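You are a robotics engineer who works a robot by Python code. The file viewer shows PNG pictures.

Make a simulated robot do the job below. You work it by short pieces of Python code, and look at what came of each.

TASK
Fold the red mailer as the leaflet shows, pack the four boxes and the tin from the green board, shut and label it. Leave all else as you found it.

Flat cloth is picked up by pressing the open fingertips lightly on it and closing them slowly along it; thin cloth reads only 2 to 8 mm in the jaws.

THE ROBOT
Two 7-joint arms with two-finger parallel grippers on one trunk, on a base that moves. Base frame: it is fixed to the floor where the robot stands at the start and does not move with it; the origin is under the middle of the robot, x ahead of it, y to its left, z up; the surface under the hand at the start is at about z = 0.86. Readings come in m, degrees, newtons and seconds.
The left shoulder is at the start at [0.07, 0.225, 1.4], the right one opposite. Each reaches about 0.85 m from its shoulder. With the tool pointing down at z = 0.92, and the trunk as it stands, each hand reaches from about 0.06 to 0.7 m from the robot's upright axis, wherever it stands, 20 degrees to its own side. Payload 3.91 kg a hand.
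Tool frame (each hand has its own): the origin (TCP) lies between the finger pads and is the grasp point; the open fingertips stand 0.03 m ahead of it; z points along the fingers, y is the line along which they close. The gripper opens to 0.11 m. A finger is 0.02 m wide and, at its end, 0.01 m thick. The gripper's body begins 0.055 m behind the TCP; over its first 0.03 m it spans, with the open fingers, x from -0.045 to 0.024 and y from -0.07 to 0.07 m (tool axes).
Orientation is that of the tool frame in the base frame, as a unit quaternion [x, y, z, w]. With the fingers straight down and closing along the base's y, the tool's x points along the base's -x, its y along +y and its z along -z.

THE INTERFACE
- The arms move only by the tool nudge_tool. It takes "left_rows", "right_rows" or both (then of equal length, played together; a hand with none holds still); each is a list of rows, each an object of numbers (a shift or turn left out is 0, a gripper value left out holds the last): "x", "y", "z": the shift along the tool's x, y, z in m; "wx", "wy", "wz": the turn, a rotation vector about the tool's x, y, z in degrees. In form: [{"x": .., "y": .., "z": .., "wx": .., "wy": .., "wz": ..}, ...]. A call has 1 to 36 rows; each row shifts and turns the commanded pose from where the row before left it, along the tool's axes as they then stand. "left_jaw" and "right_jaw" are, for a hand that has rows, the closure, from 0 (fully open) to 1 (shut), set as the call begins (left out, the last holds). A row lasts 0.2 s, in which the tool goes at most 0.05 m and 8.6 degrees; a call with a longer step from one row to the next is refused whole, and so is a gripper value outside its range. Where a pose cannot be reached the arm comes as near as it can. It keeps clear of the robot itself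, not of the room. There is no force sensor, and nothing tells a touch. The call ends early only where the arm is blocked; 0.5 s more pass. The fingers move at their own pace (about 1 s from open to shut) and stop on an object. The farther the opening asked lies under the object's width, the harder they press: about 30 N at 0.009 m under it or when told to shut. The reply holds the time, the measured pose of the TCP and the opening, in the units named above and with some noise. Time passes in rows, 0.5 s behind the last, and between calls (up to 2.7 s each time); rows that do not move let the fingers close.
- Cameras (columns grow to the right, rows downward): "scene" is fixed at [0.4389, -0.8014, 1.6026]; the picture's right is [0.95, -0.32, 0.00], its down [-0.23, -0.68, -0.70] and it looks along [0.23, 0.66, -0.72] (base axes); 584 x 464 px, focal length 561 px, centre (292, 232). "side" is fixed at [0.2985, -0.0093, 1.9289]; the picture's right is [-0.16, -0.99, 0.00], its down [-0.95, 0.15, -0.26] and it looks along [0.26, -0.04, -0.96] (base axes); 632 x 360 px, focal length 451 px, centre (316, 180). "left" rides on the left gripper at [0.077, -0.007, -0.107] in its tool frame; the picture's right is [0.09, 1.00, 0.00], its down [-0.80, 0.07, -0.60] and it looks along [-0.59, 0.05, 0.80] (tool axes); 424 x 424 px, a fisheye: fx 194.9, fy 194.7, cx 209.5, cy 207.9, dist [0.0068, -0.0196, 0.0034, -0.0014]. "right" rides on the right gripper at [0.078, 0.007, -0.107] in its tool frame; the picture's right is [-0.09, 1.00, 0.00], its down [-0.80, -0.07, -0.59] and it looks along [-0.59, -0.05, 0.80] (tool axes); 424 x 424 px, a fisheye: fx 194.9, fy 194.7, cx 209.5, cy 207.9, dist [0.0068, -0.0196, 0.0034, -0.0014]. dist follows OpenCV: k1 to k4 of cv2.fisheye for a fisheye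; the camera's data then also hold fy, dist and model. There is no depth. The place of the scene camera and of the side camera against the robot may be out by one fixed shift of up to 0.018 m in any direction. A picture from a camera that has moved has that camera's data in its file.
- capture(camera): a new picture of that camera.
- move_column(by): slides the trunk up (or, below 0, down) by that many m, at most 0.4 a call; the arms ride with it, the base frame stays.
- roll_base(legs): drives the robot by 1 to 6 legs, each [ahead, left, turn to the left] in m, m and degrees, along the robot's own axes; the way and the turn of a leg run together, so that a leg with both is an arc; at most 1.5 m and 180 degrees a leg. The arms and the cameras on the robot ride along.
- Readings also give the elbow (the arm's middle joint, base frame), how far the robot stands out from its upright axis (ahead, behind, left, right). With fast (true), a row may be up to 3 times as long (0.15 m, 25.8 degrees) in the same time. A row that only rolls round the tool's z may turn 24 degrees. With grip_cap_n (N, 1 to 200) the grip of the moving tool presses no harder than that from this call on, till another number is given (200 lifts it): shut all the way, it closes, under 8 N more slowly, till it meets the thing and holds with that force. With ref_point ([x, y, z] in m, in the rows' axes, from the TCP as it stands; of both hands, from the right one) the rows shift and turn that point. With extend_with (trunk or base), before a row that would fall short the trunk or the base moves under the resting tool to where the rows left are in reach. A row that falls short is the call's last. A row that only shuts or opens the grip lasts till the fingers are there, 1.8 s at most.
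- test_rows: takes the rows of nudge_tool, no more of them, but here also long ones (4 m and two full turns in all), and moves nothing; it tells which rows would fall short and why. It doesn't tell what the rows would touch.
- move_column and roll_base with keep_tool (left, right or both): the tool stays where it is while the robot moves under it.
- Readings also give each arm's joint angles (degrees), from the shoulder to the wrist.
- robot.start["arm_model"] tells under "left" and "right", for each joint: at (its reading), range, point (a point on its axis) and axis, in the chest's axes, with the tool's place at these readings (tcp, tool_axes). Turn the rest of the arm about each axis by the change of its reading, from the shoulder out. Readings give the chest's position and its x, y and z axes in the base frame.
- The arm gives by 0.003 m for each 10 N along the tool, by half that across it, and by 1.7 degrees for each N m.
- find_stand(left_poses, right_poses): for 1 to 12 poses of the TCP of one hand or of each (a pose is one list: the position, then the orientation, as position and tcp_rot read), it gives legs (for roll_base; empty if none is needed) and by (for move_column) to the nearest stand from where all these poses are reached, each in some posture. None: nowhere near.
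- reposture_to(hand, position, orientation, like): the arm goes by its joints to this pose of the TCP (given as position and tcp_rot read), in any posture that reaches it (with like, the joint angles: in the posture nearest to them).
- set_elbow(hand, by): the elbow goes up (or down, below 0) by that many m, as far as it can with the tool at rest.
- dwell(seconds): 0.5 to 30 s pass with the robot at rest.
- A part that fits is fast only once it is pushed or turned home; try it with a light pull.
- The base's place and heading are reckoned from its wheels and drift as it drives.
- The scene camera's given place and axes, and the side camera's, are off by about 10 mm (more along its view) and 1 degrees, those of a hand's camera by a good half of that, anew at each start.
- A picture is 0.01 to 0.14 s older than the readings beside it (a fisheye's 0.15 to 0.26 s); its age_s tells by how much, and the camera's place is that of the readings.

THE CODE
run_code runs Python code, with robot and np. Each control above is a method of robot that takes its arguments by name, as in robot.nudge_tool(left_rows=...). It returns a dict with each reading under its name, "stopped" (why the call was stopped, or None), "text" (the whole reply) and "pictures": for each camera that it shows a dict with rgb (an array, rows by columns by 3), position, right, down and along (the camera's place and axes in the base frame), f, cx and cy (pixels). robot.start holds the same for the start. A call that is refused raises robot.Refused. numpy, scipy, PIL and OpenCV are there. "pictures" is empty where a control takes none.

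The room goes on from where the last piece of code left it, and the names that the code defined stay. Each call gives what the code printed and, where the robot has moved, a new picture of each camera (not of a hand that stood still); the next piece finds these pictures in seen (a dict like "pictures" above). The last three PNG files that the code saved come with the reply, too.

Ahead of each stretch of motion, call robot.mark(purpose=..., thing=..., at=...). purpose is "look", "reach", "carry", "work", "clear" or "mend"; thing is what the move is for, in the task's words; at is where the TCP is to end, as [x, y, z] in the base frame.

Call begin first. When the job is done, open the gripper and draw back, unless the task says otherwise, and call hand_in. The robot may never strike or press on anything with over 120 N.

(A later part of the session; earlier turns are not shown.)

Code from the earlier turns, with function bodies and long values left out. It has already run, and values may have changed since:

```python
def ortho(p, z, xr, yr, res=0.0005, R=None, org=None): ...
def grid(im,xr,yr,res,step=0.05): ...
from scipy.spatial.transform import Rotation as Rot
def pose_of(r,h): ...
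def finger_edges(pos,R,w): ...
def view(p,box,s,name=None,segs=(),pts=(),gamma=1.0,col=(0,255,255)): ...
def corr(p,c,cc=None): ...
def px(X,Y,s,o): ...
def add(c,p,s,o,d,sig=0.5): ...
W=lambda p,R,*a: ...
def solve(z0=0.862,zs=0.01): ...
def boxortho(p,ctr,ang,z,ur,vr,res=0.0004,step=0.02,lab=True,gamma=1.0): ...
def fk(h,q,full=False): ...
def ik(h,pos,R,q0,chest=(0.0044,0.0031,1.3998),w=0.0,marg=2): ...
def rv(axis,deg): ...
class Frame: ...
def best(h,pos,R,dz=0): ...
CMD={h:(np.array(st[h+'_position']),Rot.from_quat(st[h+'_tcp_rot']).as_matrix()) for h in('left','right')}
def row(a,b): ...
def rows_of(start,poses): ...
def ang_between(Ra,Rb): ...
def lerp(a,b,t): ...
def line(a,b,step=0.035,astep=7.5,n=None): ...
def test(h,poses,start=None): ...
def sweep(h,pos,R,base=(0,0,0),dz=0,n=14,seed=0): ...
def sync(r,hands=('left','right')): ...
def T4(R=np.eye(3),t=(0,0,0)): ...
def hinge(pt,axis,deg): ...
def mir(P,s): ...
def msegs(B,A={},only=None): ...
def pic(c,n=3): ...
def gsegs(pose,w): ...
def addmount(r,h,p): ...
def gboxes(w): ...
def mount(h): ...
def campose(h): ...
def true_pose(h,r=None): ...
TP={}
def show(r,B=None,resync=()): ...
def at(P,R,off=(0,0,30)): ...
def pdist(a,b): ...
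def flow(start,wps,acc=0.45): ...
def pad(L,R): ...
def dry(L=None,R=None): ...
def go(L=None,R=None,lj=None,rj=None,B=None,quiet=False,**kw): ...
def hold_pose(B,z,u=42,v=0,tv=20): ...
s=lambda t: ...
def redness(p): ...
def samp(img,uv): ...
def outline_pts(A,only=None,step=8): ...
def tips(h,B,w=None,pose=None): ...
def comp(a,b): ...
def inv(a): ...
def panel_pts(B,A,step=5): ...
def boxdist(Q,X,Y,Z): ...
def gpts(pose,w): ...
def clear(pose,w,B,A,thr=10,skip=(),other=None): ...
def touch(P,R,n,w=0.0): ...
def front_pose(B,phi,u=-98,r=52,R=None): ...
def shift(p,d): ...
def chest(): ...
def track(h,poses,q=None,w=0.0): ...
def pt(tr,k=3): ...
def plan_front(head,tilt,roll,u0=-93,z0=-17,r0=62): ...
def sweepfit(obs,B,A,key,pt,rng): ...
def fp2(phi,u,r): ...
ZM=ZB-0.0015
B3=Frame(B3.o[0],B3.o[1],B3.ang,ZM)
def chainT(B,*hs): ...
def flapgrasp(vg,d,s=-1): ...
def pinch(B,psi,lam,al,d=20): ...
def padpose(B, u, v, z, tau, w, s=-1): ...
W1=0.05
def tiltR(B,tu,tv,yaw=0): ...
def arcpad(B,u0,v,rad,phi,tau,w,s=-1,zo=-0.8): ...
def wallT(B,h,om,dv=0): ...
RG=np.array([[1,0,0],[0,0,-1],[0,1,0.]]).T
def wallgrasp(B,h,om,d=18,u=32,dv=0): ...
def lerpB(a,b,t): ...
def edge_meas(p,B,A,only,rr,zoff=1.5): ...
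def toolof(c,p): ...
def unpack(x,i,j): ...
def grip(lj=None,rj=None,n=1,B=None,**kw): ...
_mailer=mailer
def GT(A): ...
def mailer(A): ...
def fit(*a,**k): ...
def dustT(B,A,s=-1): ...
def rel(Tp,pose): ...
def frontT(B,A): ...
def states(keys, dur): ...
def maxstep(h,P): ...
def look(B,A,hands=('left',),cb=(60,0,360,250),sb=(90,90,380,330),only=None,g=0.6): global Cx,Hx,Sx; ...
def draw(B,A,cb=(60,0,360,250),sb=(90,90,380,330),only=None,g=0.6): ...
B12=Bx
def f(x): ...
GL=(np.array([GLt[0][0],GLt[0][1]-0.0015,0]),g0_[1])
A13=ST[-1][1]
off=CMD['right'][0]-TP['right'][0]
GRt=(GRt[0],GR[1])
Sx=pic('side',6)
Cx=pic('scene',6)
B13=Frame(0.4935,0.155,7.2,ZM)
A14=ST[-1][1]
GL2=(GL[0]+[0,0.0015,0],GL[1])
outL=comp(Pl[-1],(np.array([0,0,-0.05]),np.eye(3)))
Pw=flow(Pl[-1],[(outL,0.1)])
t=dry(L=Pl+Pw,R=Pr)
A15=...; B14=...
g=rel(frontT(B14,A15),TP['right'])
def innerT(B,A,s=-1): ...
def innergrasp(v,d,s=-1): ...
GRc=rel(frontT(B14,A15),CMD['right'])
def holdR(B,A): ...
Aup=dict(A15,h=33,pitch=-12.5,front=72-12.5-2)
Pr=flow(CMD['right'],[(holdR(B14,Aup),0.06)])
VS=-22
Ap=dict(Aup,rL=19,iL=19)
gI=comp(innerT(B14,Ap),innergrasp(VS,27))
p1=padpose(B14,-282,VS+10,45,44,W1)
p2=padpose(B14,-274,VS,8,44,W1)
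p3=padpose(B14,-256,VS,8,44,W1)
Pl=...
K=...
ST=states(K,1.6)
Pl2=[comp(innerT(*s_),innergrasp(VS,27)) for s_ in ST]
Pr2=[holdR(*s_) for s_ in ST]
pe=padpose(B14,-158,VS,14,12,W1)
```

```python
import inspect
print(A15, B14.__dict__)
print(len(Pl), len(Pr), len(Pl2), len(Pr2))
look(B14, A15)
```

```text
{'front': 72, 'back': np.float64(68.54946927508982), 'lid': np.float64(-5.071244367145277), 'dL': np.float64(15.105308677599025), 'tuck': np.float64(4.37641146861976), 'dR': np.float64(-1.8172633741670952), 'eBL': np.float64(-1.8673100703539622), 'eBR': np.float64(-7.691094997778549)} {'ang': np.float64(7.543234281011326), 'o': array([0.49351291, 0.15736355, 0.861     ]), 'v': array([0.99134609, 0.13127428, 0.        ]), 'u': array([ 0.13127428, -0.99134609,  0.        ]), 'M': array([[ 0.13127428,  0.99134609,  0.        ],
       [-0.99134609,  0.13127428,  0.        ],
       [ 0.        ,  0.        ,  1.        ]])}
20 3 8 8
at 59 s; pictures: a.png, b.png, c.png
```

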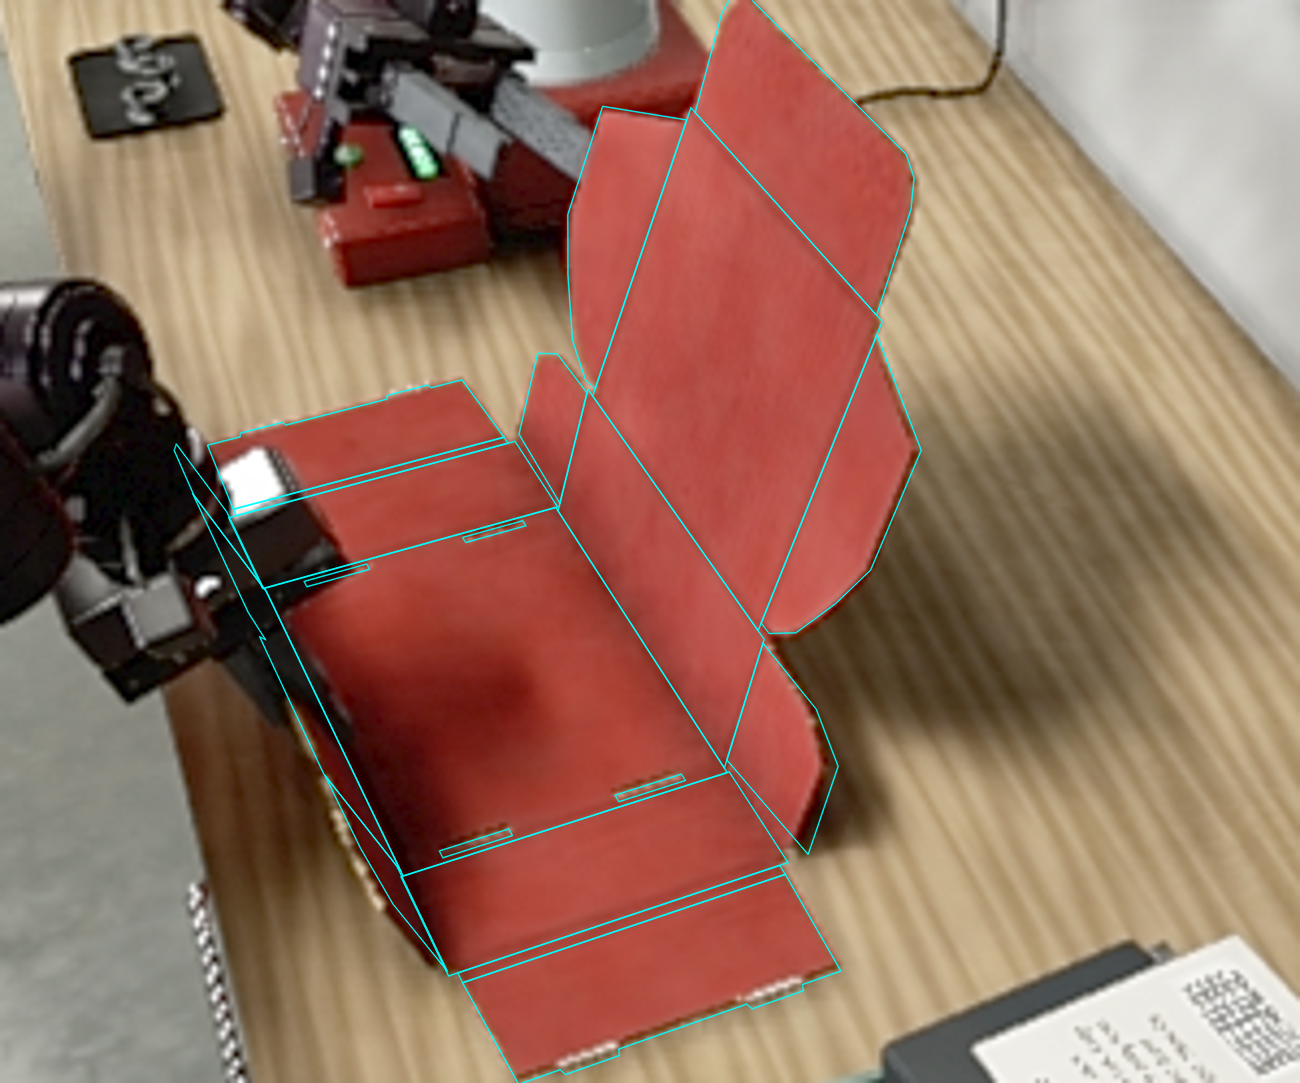

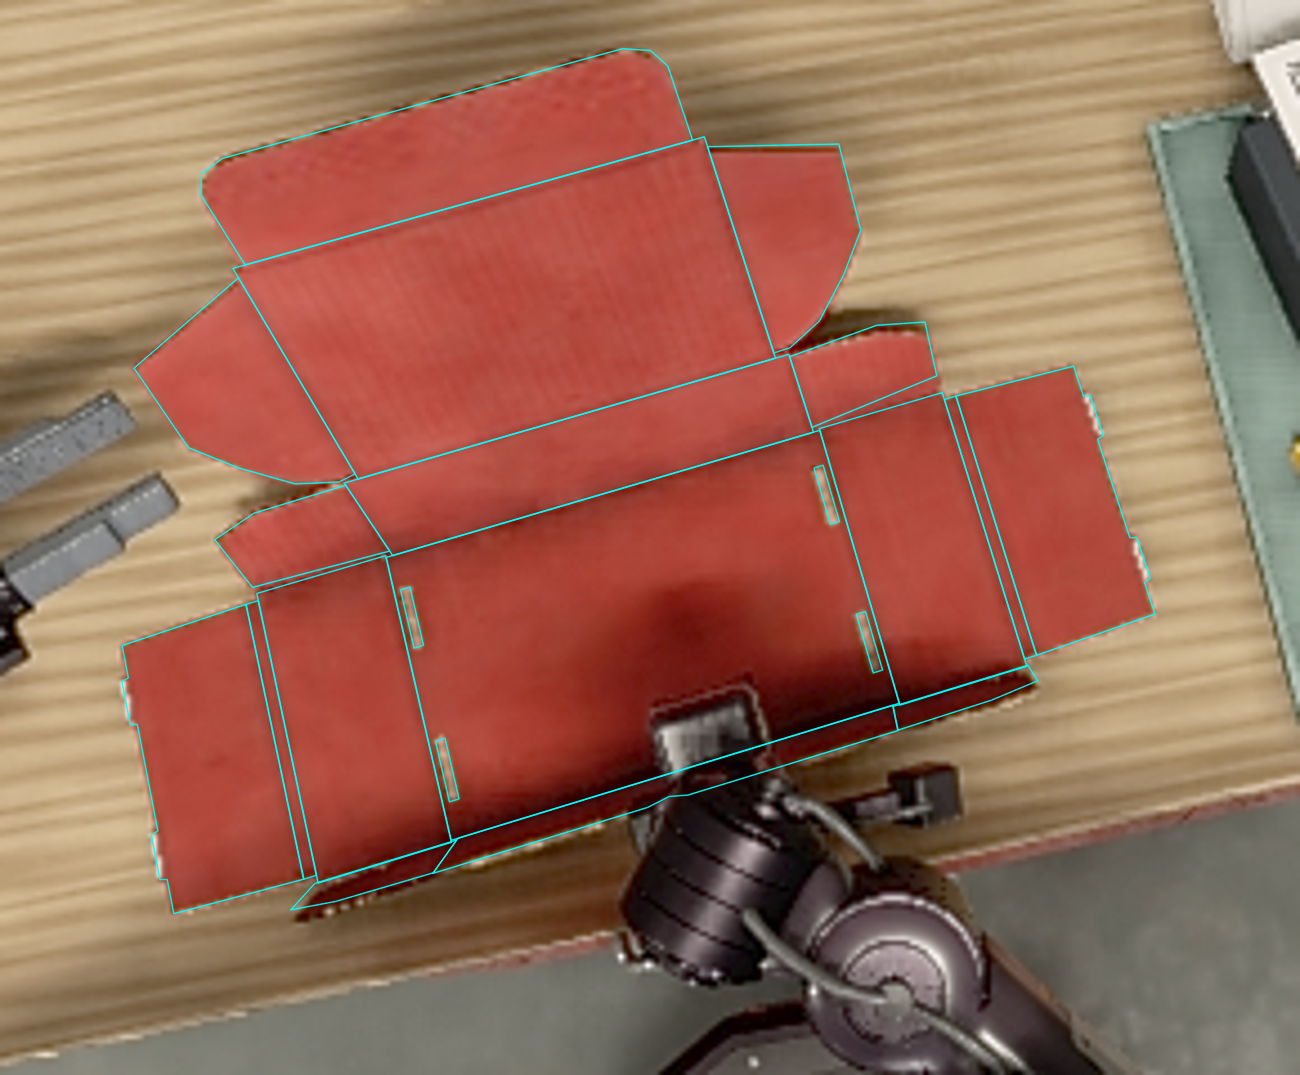

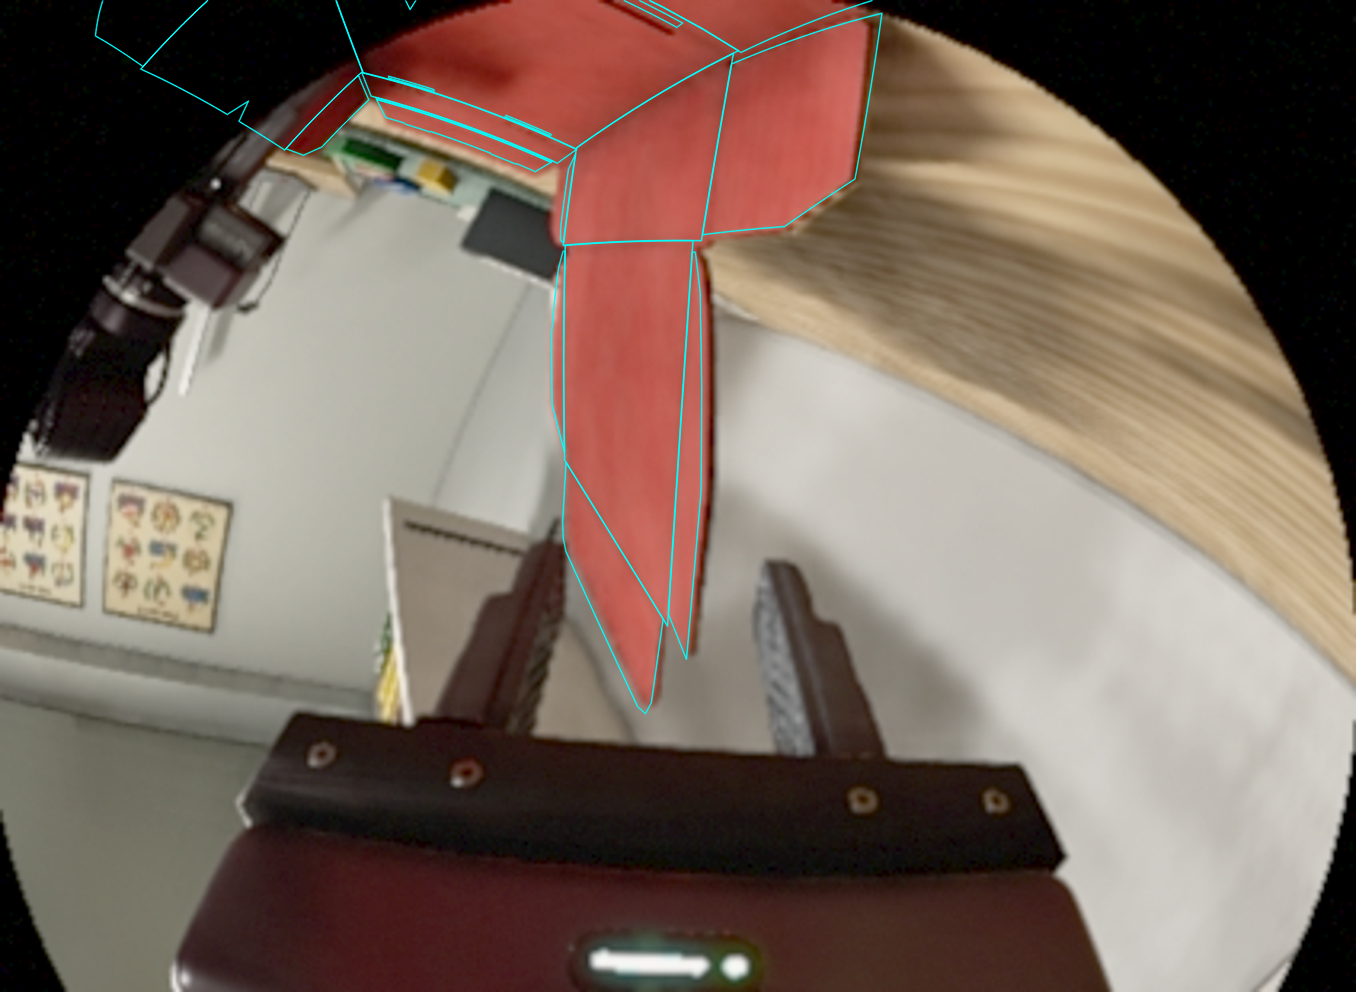

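```python
def desc(P,B,w=0.0):
    for p,R in P:
        z=R[:,2]@B.M; y=R[:,1]@B.M; x=R[:,0]@B.M
        tip=B.inv(p+R[:,2]*0.03)
        print('tcp',np.round(B.inv(p),1),'tip',np.round(tip,1),'z',np.round(z,2),'y',np.round(y,2),'x',np.round(x,2))
print('Pr'); desc(Pr,B14); print('Pl'); desc(Pl,B14); print('Pl2'); desc(Pl2,B14); print('Pr2'); desc(Pr2,B14); print('pe'); desc([pe],B14)
print(Aup,Ap,VS,W1); print(ST)
print(dry(L=Pl,R=Pr))
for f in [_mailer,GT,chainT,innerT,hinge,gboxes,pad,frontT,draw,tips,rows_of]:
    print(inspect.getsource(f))
```

```text
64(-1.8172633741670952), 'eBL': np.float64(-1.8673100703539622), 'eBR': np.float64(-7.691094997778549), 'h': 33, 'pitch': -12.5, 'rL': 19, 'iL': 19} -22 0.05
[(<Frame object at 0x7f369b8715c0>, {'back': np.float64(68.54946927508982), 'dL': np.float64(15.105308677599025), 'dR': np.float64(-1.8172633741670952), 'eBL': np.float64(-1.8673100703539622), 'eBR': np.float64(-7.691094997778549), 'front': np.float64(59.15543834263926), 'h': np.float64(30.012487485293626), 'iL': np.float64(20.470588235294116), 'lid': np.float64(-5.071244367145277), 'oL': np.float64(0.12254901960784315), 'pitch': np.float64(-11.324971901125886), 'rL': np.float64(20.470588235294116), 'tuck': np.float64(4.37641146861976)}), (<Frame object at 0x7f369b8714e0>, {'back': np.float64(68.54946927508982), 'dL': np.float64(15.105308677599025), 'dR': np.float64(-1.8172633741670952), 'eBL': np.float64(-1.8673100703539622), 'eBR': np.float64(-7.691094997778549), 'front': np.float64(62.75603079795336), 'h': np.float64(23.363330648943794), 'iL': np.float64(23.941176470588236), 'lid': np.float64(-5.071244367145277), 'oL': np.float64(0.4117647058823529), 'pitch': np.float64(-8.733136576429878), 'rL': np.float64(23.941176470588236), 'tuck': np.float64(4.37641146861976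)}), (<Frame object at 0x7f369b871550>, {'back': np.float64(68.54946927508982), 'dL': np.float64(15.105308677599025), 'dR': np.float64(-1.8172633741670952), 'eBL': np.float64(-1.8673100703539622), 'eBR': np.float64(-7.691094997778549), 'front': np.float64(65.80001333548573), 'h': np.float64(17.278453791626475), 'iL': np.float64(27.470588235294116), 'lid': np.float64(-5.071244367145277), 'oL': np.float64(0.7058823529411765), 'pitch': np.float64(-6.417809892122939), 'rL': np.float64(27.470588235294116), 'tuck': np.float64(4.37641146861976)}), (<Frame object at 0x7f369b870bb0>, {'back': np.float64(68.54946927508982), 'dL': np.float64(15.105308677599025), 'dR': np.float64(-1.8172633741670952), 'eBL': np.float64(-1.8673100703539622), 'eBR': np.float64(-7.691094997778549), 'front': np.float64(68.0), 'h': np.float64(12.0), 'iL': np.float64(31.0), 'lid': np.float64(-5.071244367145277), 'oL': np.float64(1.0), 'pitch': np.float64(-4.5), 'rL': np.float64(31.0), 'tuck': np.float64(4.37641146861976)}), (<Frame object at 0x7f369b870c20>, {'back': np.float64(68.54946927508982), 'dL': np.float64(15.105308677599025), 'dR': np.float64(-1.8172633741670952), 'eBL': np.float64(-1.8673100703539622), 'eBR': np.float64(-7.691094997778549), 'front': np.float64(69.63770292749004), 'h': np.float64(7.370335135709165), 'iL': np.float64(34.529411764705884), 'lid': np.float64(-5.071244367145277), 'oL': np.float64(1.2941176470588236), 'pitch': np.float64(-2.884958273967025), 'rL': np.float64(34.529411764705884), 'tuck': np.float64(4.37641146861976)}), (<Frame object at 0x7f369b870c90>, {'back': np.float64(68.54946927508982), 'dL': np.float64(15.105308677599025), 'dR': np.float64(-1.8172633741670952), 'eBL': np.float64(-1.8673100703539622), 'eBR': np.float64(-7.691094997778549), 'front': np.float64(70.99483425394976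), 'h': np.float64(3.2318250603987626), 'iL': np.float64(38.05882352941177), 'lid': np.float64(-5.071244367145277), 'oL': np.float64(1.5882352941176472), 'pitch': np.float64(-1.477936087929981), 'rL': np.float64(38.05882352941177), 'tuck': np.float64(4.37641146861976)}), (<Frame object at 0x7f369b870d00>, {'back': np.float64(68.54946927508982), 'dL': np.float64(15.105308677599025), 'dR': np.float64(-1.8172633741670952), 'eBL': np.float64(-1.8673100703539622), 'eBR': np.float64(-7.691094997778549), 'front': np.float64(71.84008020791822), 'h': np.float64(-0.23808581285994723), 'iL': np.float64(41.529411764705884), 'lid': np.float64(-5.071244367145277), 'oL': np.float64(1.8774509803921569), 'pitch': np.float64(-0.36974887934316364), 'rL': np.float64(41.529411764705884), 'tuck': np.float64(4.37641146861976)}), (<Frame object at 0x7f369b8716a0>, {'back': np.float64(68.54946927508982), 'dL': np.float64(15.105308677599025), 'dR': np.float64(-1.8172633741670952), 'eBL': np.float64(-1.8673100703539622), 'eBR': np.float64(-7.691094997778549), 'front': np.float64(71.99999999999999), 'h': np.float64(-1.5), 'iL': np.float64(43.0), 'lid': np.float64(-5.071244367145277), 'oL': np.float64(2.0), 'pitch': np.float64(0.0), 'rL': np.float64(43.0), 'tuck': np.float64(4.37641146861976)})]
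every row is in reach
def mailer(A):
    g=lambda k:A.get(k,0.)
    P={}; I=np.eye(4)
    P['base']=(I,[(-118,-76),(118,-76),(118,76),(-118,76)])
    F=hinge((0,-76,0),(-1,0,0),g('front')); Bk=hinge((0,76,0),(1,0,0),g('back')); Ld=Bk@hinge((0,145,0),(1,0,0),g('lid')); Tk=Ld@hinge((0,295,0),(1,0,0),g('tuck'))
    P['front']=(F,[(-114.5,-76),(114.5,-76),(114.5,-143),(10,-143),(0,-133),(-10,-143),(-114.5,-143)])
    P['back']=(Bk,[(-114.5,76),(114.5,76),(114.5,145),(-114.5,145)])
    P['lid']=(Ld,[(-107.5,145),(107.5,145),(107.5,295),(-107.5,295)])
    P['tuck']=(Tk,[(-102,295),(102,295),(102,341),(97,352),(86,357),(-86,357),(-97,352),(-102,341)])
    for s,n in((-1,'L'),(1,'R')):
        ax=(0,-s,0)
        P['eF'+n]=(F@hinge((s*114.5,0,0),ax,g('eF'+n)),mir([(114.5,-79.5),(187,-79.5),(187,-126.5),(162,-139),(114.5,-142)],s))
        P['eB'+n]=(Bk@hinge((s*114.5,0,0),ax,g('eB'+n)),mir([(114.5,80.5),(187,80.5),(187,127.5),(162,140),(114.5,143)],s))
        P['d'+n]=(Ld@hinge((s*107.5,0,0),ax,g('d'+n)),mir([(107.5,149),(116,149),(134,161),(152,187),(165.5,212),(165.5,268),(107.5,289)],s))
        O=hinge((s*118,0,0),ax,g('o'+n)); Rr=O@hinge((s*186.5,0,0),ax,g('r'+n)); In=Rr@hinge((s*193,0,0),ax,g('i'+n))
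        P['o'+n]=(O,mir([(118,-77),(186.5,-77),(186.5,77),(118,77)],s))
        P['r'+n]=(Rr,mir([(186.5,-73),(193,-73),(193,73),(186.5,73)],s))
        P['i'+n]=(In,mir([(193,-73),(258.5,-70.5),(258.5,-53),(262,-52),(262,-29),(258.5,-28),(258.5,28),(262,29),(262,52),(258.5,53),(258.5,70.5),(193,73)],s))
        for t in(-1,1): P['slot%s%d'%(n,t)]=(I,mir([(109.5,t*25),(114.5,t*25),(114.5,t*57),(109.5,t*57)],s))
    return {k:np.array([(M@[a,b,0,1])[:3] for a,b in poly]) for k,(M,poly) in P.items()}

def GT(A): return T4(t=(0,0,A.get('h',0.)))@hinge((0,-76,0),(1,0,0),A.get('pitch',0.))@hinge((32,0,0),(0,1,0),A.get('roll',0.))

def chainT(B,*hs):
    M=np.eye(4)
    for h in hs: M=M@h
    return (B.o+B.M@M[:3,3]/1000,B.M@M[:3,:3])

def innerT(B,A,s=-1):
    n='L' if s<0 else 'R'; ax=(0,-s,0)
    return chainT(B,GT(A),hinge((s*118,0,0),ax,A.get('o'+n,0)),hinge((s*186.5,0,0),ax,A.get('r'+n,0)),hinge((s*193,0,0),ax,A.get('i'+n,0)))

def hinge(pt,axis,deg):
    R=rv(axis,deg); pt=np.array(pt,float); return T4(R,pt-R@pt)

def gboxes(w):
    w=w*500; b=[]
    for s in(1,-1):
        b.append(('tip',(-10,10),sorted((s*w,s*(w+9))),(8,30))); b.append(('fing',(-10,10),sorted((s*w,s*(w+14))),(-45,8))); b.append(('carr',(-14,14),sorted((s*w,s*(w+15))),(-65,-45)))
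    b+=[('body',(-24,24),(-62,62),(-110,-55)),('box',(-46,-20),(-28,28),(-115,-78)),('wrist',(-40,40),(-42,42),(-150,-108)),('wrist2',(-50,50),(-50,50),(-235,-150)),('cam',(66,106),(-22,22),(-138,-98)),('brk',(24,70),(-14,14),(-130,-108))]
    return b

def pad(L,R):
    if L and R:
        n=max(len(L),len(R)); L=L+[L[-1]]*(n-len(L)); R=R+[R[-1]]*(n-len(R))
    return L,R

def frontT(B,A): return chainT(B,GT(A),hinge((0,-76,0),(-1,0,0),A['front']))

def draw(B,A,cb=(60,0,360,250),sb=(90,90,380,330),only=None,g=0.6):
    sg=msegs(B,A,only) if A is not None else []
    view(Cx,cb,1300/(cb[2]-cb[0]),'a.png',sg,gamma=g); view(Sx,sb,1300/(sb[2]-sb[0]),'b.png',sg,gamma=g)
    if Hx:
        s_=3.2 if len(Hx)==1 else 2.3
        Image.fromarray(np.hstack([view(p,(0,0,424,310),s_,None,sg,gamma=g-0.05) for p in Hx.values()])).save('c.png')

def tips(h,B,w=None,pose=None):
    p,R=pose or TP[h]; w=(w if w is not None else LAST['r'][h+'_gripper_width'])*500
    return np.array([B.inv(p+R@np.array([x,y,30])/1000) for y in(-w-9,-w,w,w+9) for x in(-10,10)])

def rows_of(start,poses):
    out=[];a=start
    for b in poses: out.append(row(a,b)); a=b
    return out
at 59 s; pictures: scene, side
```

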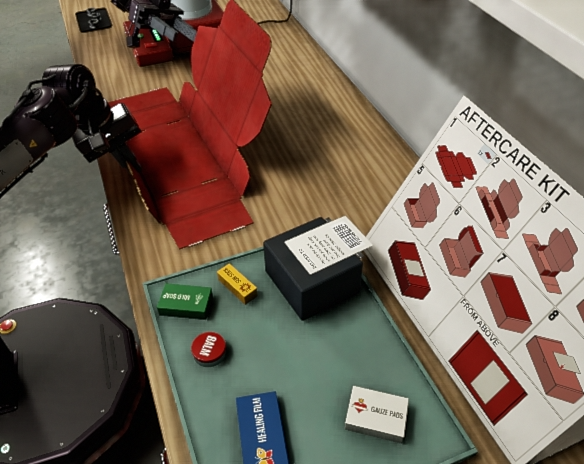

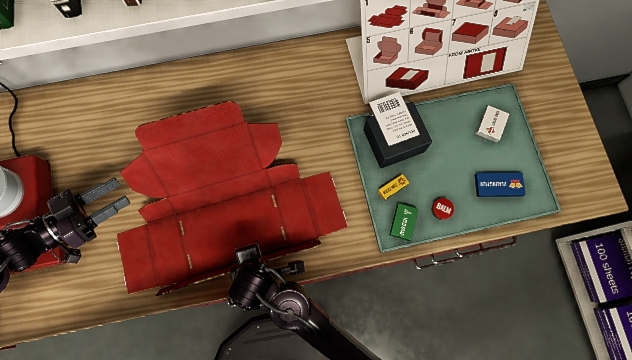

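```python
print('Pr'); desc(Pr,B14); print('Pl'); desc(Pl[::2]+[Pl[-1]],B14); print('Pl2'); desc(Pl2,B14); print('Pr2'); desc(Pr2[::3],B14); print('pe'); desc([pe],B14)
print({k:round(float(v),1) for k,v in Aup.items()})
```

```text
Pr
tcp [ 36.4 -88.8  56. ] tip [ 36.3 -79.3  27.6] z [-0.01  0.32 -0.95] y [-0.01 -0.95 -0.32] x [ 1.   -0.01 -0.01]
tcp [ 36.4 -89.4  67.4] tip [ 36.3 -79.5  39.1] z [-0.01  0.33 -0.94] y [-0.01 -0.94 -0.33] x [ 1.   -0.01 -0.01]
tcp [ 36.4 -89.9  77.7] tip [ 36.3 -79.7  49.4] z [-0.01  0.34 -0.94] y [-0.01 -0.94 -0.34] x [ 1.   -0.01 -0.01]
Pl
tcp [-205.5  101.8  156.3] tip [-177.4  111.1  151.3] z [ 0.94  0.31 -0.17] y [-0.35  0.84 -0.42] x [-0.01 -0.45 -0.89]
tcp [-221.5   79.   151.8] tip [-194.4   88.1  142.6] z [ 0.9   0.31 -0.31] y [-0.43  0.71 -0.55] x [-0.05 -0.63 -0.77]
tcp [-239.4   53.2  146.8] tip [-213.9   61.1  133.1] z [ 0.85  0.26 -0.46] y [-0.52  0.53 -0.67] x [-0.07 -0.8  -0.59]
tcp [-256.8   28.3  133.7] tip [-233.    33.8  116.4] z [ 0.79  0.18 -0.58] y [-0.61  0.34 -0.72] x [-0.06 -0.92 -0.38]
tcp [-273.1    4.8  105. ] tip [-251.     7.4   84.9] z [ 0.74  0.08 -0.67] y [-0.68  0.14 -0.72] x [-0.03 -0.99 -0.16]
tcp [-281.7  -15.8   69.5] tip [-260.8  -15.8   47.9] z [ 0.69  0.   -0.72] y [-0.72  0.   -0.69] x [-0. -1. -0.]
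tcp [-269.7  -22.    46.9] tip [-248.9  -22.    25.4] z [ 0.69 -0.   -0.72] y [-0.72  0.   -0.69] x [-0. -1. -0.]
tcp [-254.5  -20.6   49.1] tip [-233.1  -21.5   28.2] z [ 0.71 -0.03 -0.7 ] y [-0.7  -0.03 -0.71] x [ 0.   -1.    0.04]
tcp [-247.6  -18.4   52.6] tip [-225.2  -20.6   32.8] z [ 0.75 -0.07 -0.66] y [-0.67 -0.09 -0.74] x [ 0.   -0.99  0.12]
tcp [-240.6  -16.2   56.1] tip [-217.3  -19.7   37.5] z [ 0.78 -0.12 -0.62] y [-0.63 -0.15 -0.76] x [ 0.   -0.98  0.19]
tcp [-237.6  -15.2   57.6] tip [-213.9  -19.2   39.6] z [ 0.79 -0.13 -0.6 ] y [-0.62 -0.17 -0.77] x [ 0.   -0.98  0.22]
Pl2
tcp [-235.6  -15.2   58.5] tip [-212.9  -19.1   39.2] z [ 0.75 -0.13 -0.64] y [-0.66 -0.15 -0.74] x [ 0.   -0.98  0.2 ]
tcp [-230.3  -15.7   60.4] tip [-210.4  -19.1   38.2] z [ 0.67 -0.11 -0.74] y [-0.75 -0.1  -0.66] x [ 0.   -0.99  0.15]
tcp [-224.4  -16.6   61.9] tip [-207.5  -19.4   37.3] z [ 0.56 -0.09 -0.82] y [-0.83 -0.06 -0.56] x [ 0.   -0.99  0.11]
tcp [-217.9  -17.8   63. ] tip [-204.3  -19.9   36.4] z [ 0.45 -0.07 -0.89] y [-0.89 -0.04 -0.45] x [ 0.   -1.    0.08]
tcp [-210.9  -19.1   63.6] tip [-200.8  -20.5   35.4] z [ 0.34 -0.05 -0.94] y [-0.94 -0.02 -0.34] x [ 0.   -1.    0.05]
tcp [-203.6  -20.4   63.6] tip [-197.2  -21.2   34.3] z [ 0.21 -0.03 -0.98] y [-0.98 -0.01 -0.21] x [ 0.   -1.    0.03]
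tcp [-196.2  -21.6   62.9] tip [-193.6  -21.8   33. ] z [ 0.09 -0.01 -1.  ] y [-1.   -0.   -0.09] x [ 0.   -1.    0.01]
tcp [-193.   -22.    62.5] tip [-192.   -22.    32.5] z [ 0.03 -0.   -1.  ] y [-1.   -0.   -0.03] x [ 0. -1. -0.]
Pr2
tcp [ 36.4 -89.5  74.8] tip [ 36.3 -79.6  46.5] z [-0.01  0.33 -0.94] y [-0.01 -0.94 -0.33] x [ 1.   -0.01 -0.01]
tcp [ 36.4 -87.9  57.2] tip [ 36.3 -79.   28.6] z [-0.01  0.3  -0.95] y [-0.01 -0.95 -0.3 ] x [ 1.   -0.01 -0.01]
tcp [ 36.4 -88.1  44.9] tip [ 36.3 -79.1  16.3] z [-0.01  0.3  -0.95] y [-0.01 -0.95 -0.3 ] x [ 1.   -0.01 -0.01]
pe
tcp [-139.8  -22.    48.5] tip [-133.5  -22.    19.2] z [ 0.21 -0.   -0.98] y [-0.98  0.   -0.21] x [-0. -1. -0.]
{'front': 57.5, 'back': 68.5, 'lid': -5.1, 'dL': 15.1, 'tuck': 4.4, 'dR': -1.8, 'eBL': -1.9, 'eBR': -7.7, 'h': 33.0, 'pitch': -12.5}
at 59 s; pictures: none, as the robot has not moved
```

```python
robot.mark(purpose='reach',thing='left inner wall of the red mailer',at=[float(x) for x in Pl[-1][0]])
r=go(L=Pl[:13],R=Pr,B=B14)
look(B14,Aup)
```

```text
left pos [0.4363 0.421  0.9094] ('box', [-268.9, -22.1, 48.4]) err [ 0.8 -0.1  1.5] rot [-0.  -0.1  0.1] w 0.0498 q [10.5, 67.8, -31.6, 96.2, -58.8, 18.2, 107.6]
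right pos [0.4068 0.1085 0.9381] ('box', [37.0, -92.4, 77.1]) err [ 0.6 -2.5 -0.6] rot [ 0.1 -0.2 -0.1] w 0.0028 q [-4.1, 16.9, -38.3, 122.3, -12.1, -91.6, -43.3]
t 62.8 chest [0.0339, 0.1526, 1.3197] base [0.0292, 0.1535, -0.1]
at 63 s; pictures: scene, right, left, side, a.png, b.png, c.png
```

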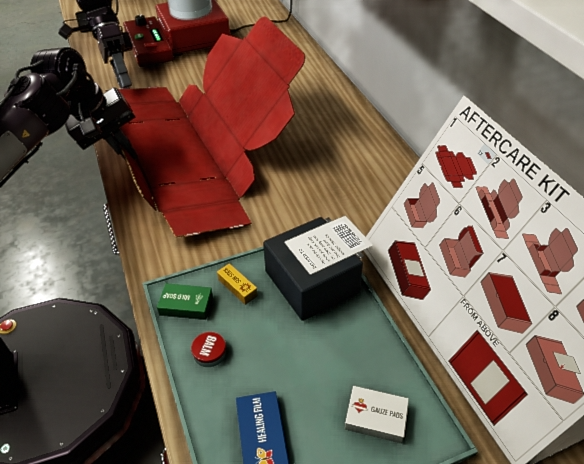

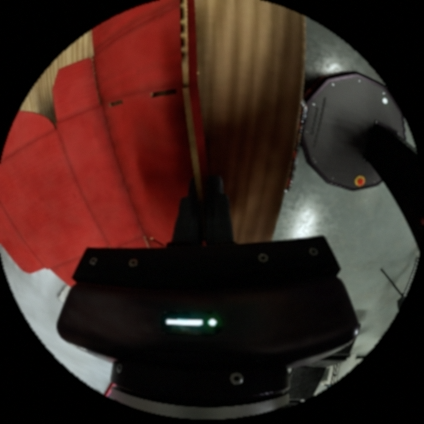

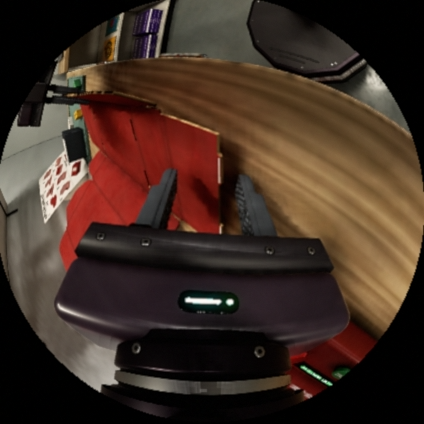

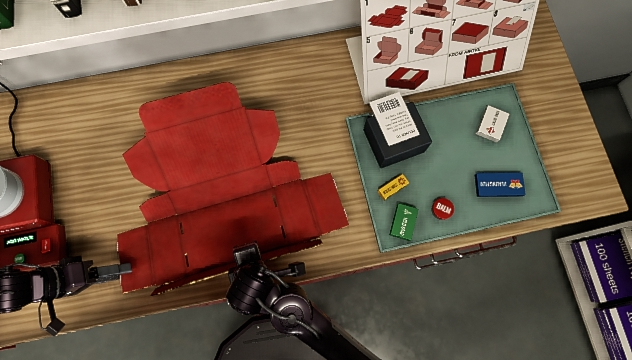

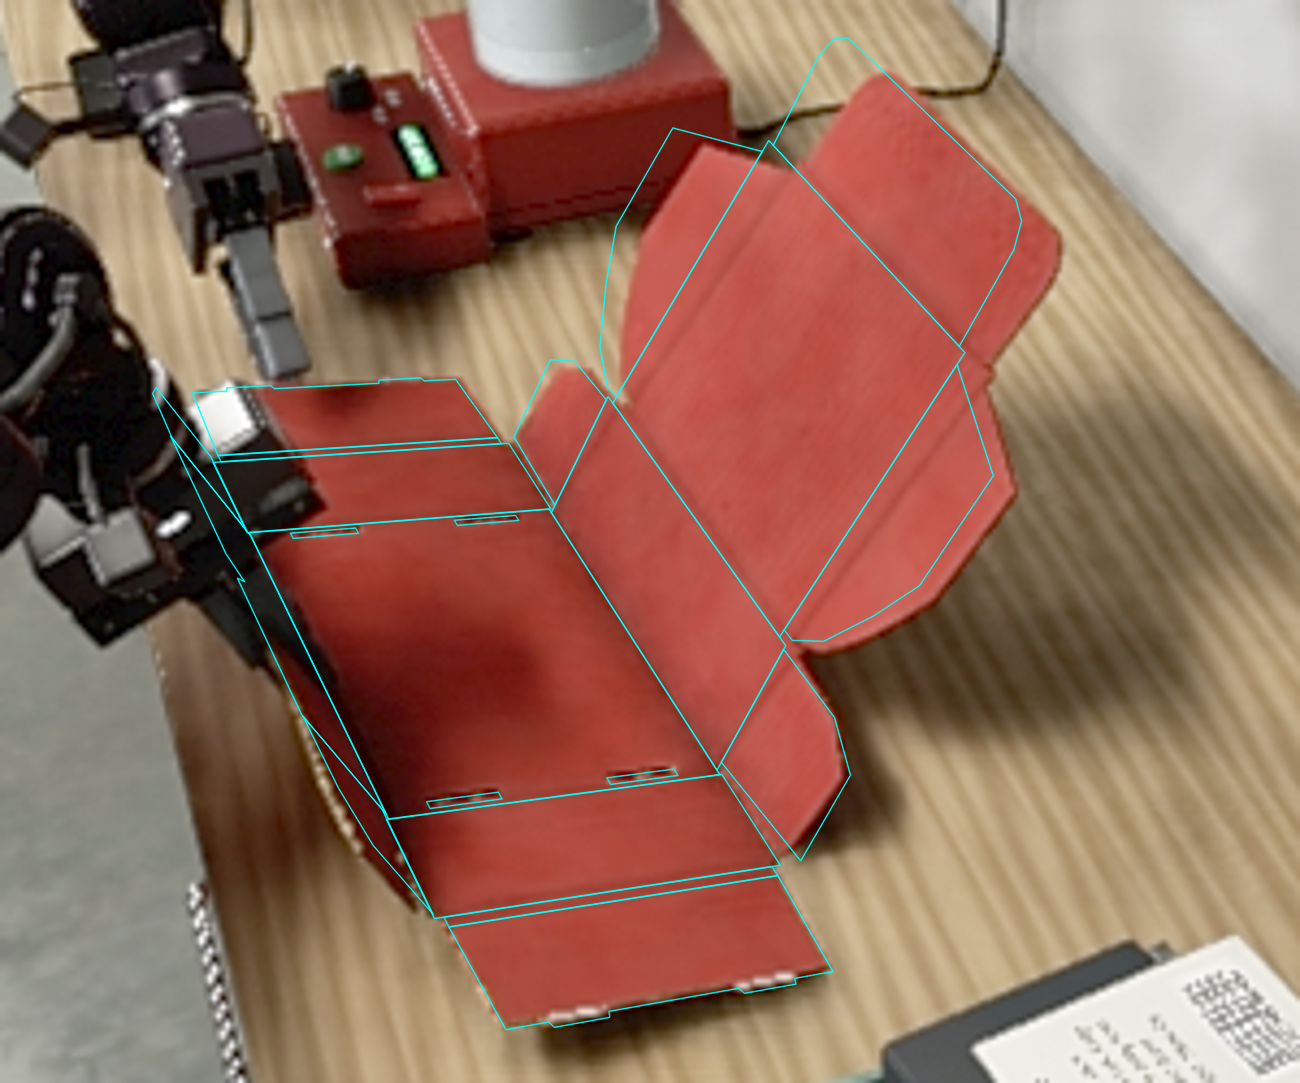

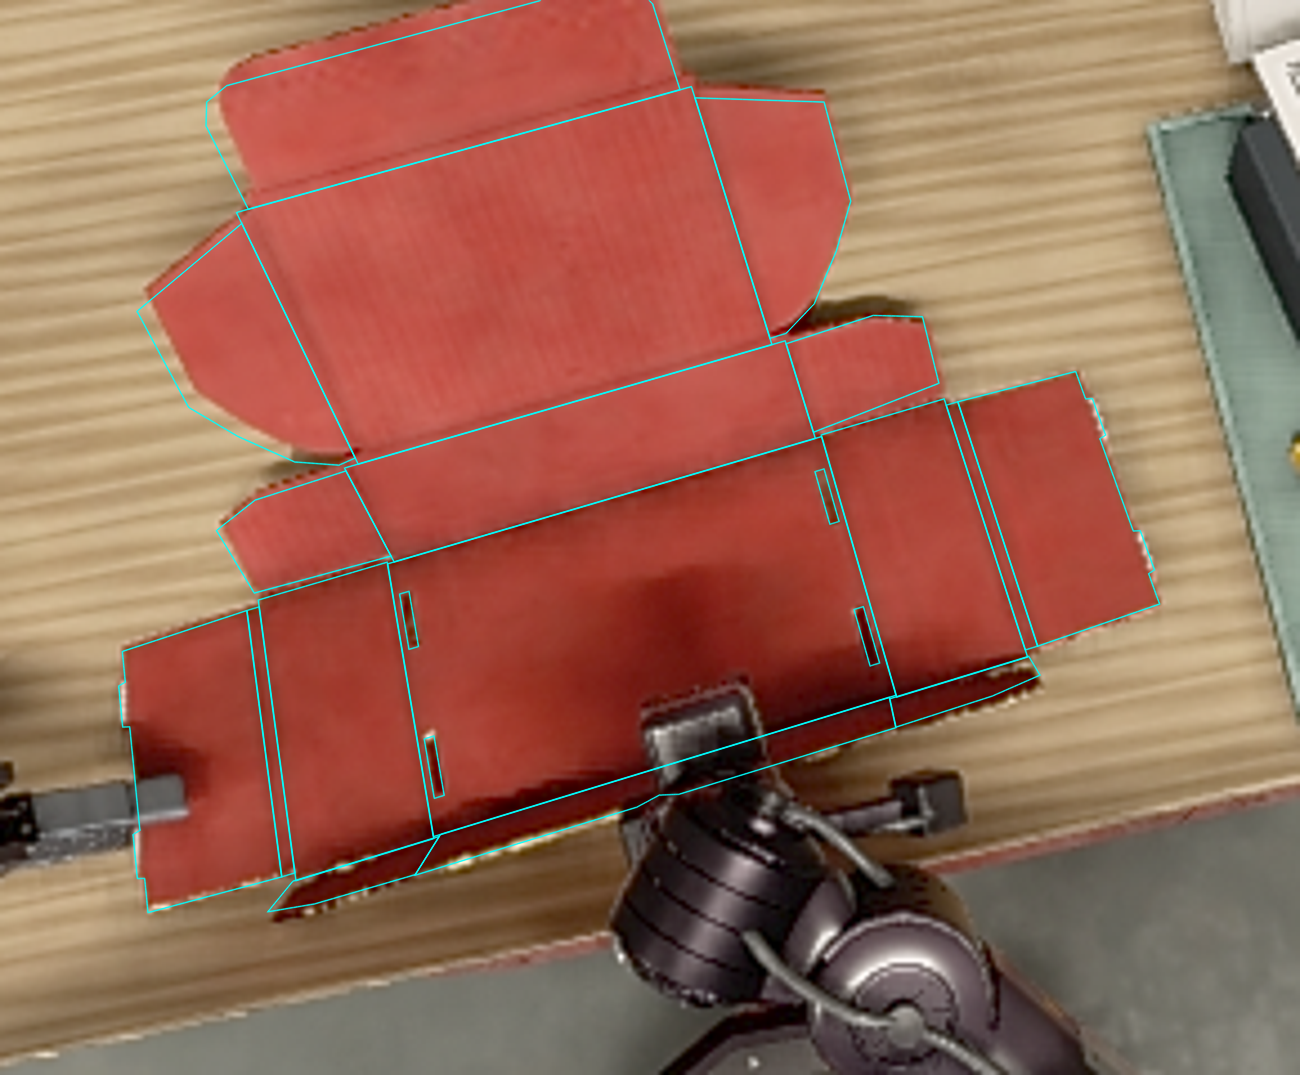

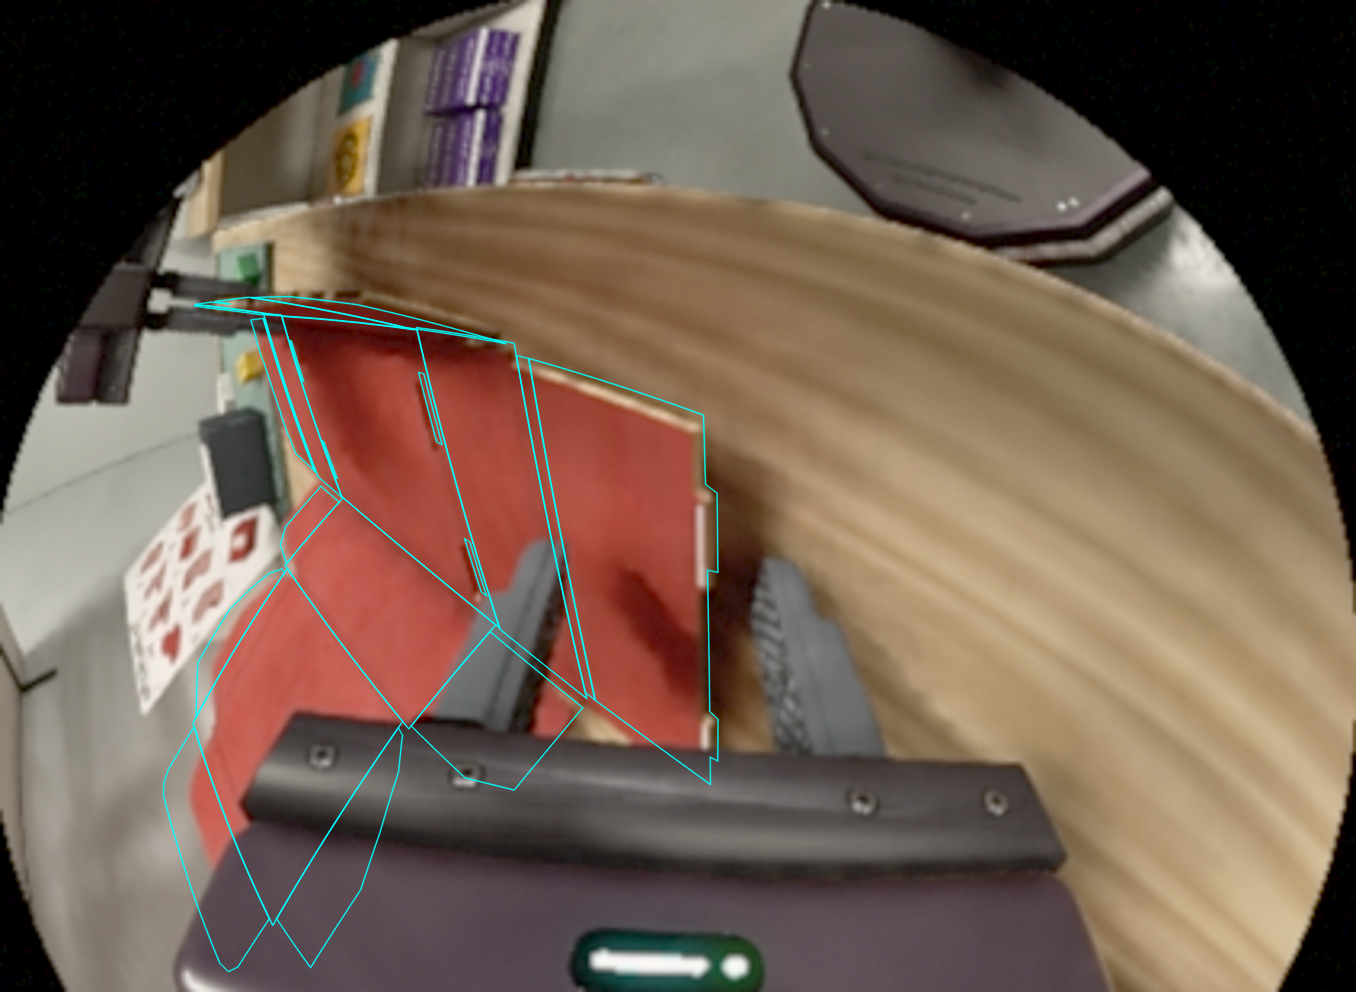

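```python
r=go(L=Pl[13:],B=B14)
r=grip(lj=1,B=B14)
look(B14,Ap)
```

```text
left pos [0.4463 0.3903 0.9189] ('box', [-237.1, -16.2, 57.9]) err [ 0.4 -1.   0.2] rot [-0.  -0.  -0.3] w 0.0499 q [20.7, 58.8, -35.4, 85.7, -71.6, 24.8, 110.7]
right pos [0.4078 0.1089 0.9385] ('box', [36.8, -91.3, 77.5]) err [ 0.3 -1.4 -0.2] rot [ 0.1 -0.1 -0.2] w 0.0028 q [-4.1, 16.9, -38.2, 122.3, -12.0, -91.6, -43.2]
t 64.7 chest [0.0344, 0.1524, 1.3197] base [0.0292, 0.1534, -0.1]
left pos [0.4475 0.3883 0.9205] ('box', [-235.0, -15.3, 59.5]) err [ 2.6 -0.1  1.9] rot [-0.  -0.7  0. ] w 0.0023 q [20.4, 58.7, -35.1, 85.8, -71.2, 25.3, 110.8]
right pos [0.4067 0.1104 0.9388] ('box', [35.2, -92.3, 77.8]) err [-1.3 -2.4  0.1] rot [ 0.2 -0.2 -0.1] w 0.0028 q [-3.7, 17.0, -38.7, 122.2, -12.1, -91.7, -42.9]
t 65.6 chest [0.034, 0.1524, 1.3198] base [0.0292, 0.1534, -0.1]
at 66 s; pictures: scene, left, side, a.png, b.png, c.png
```

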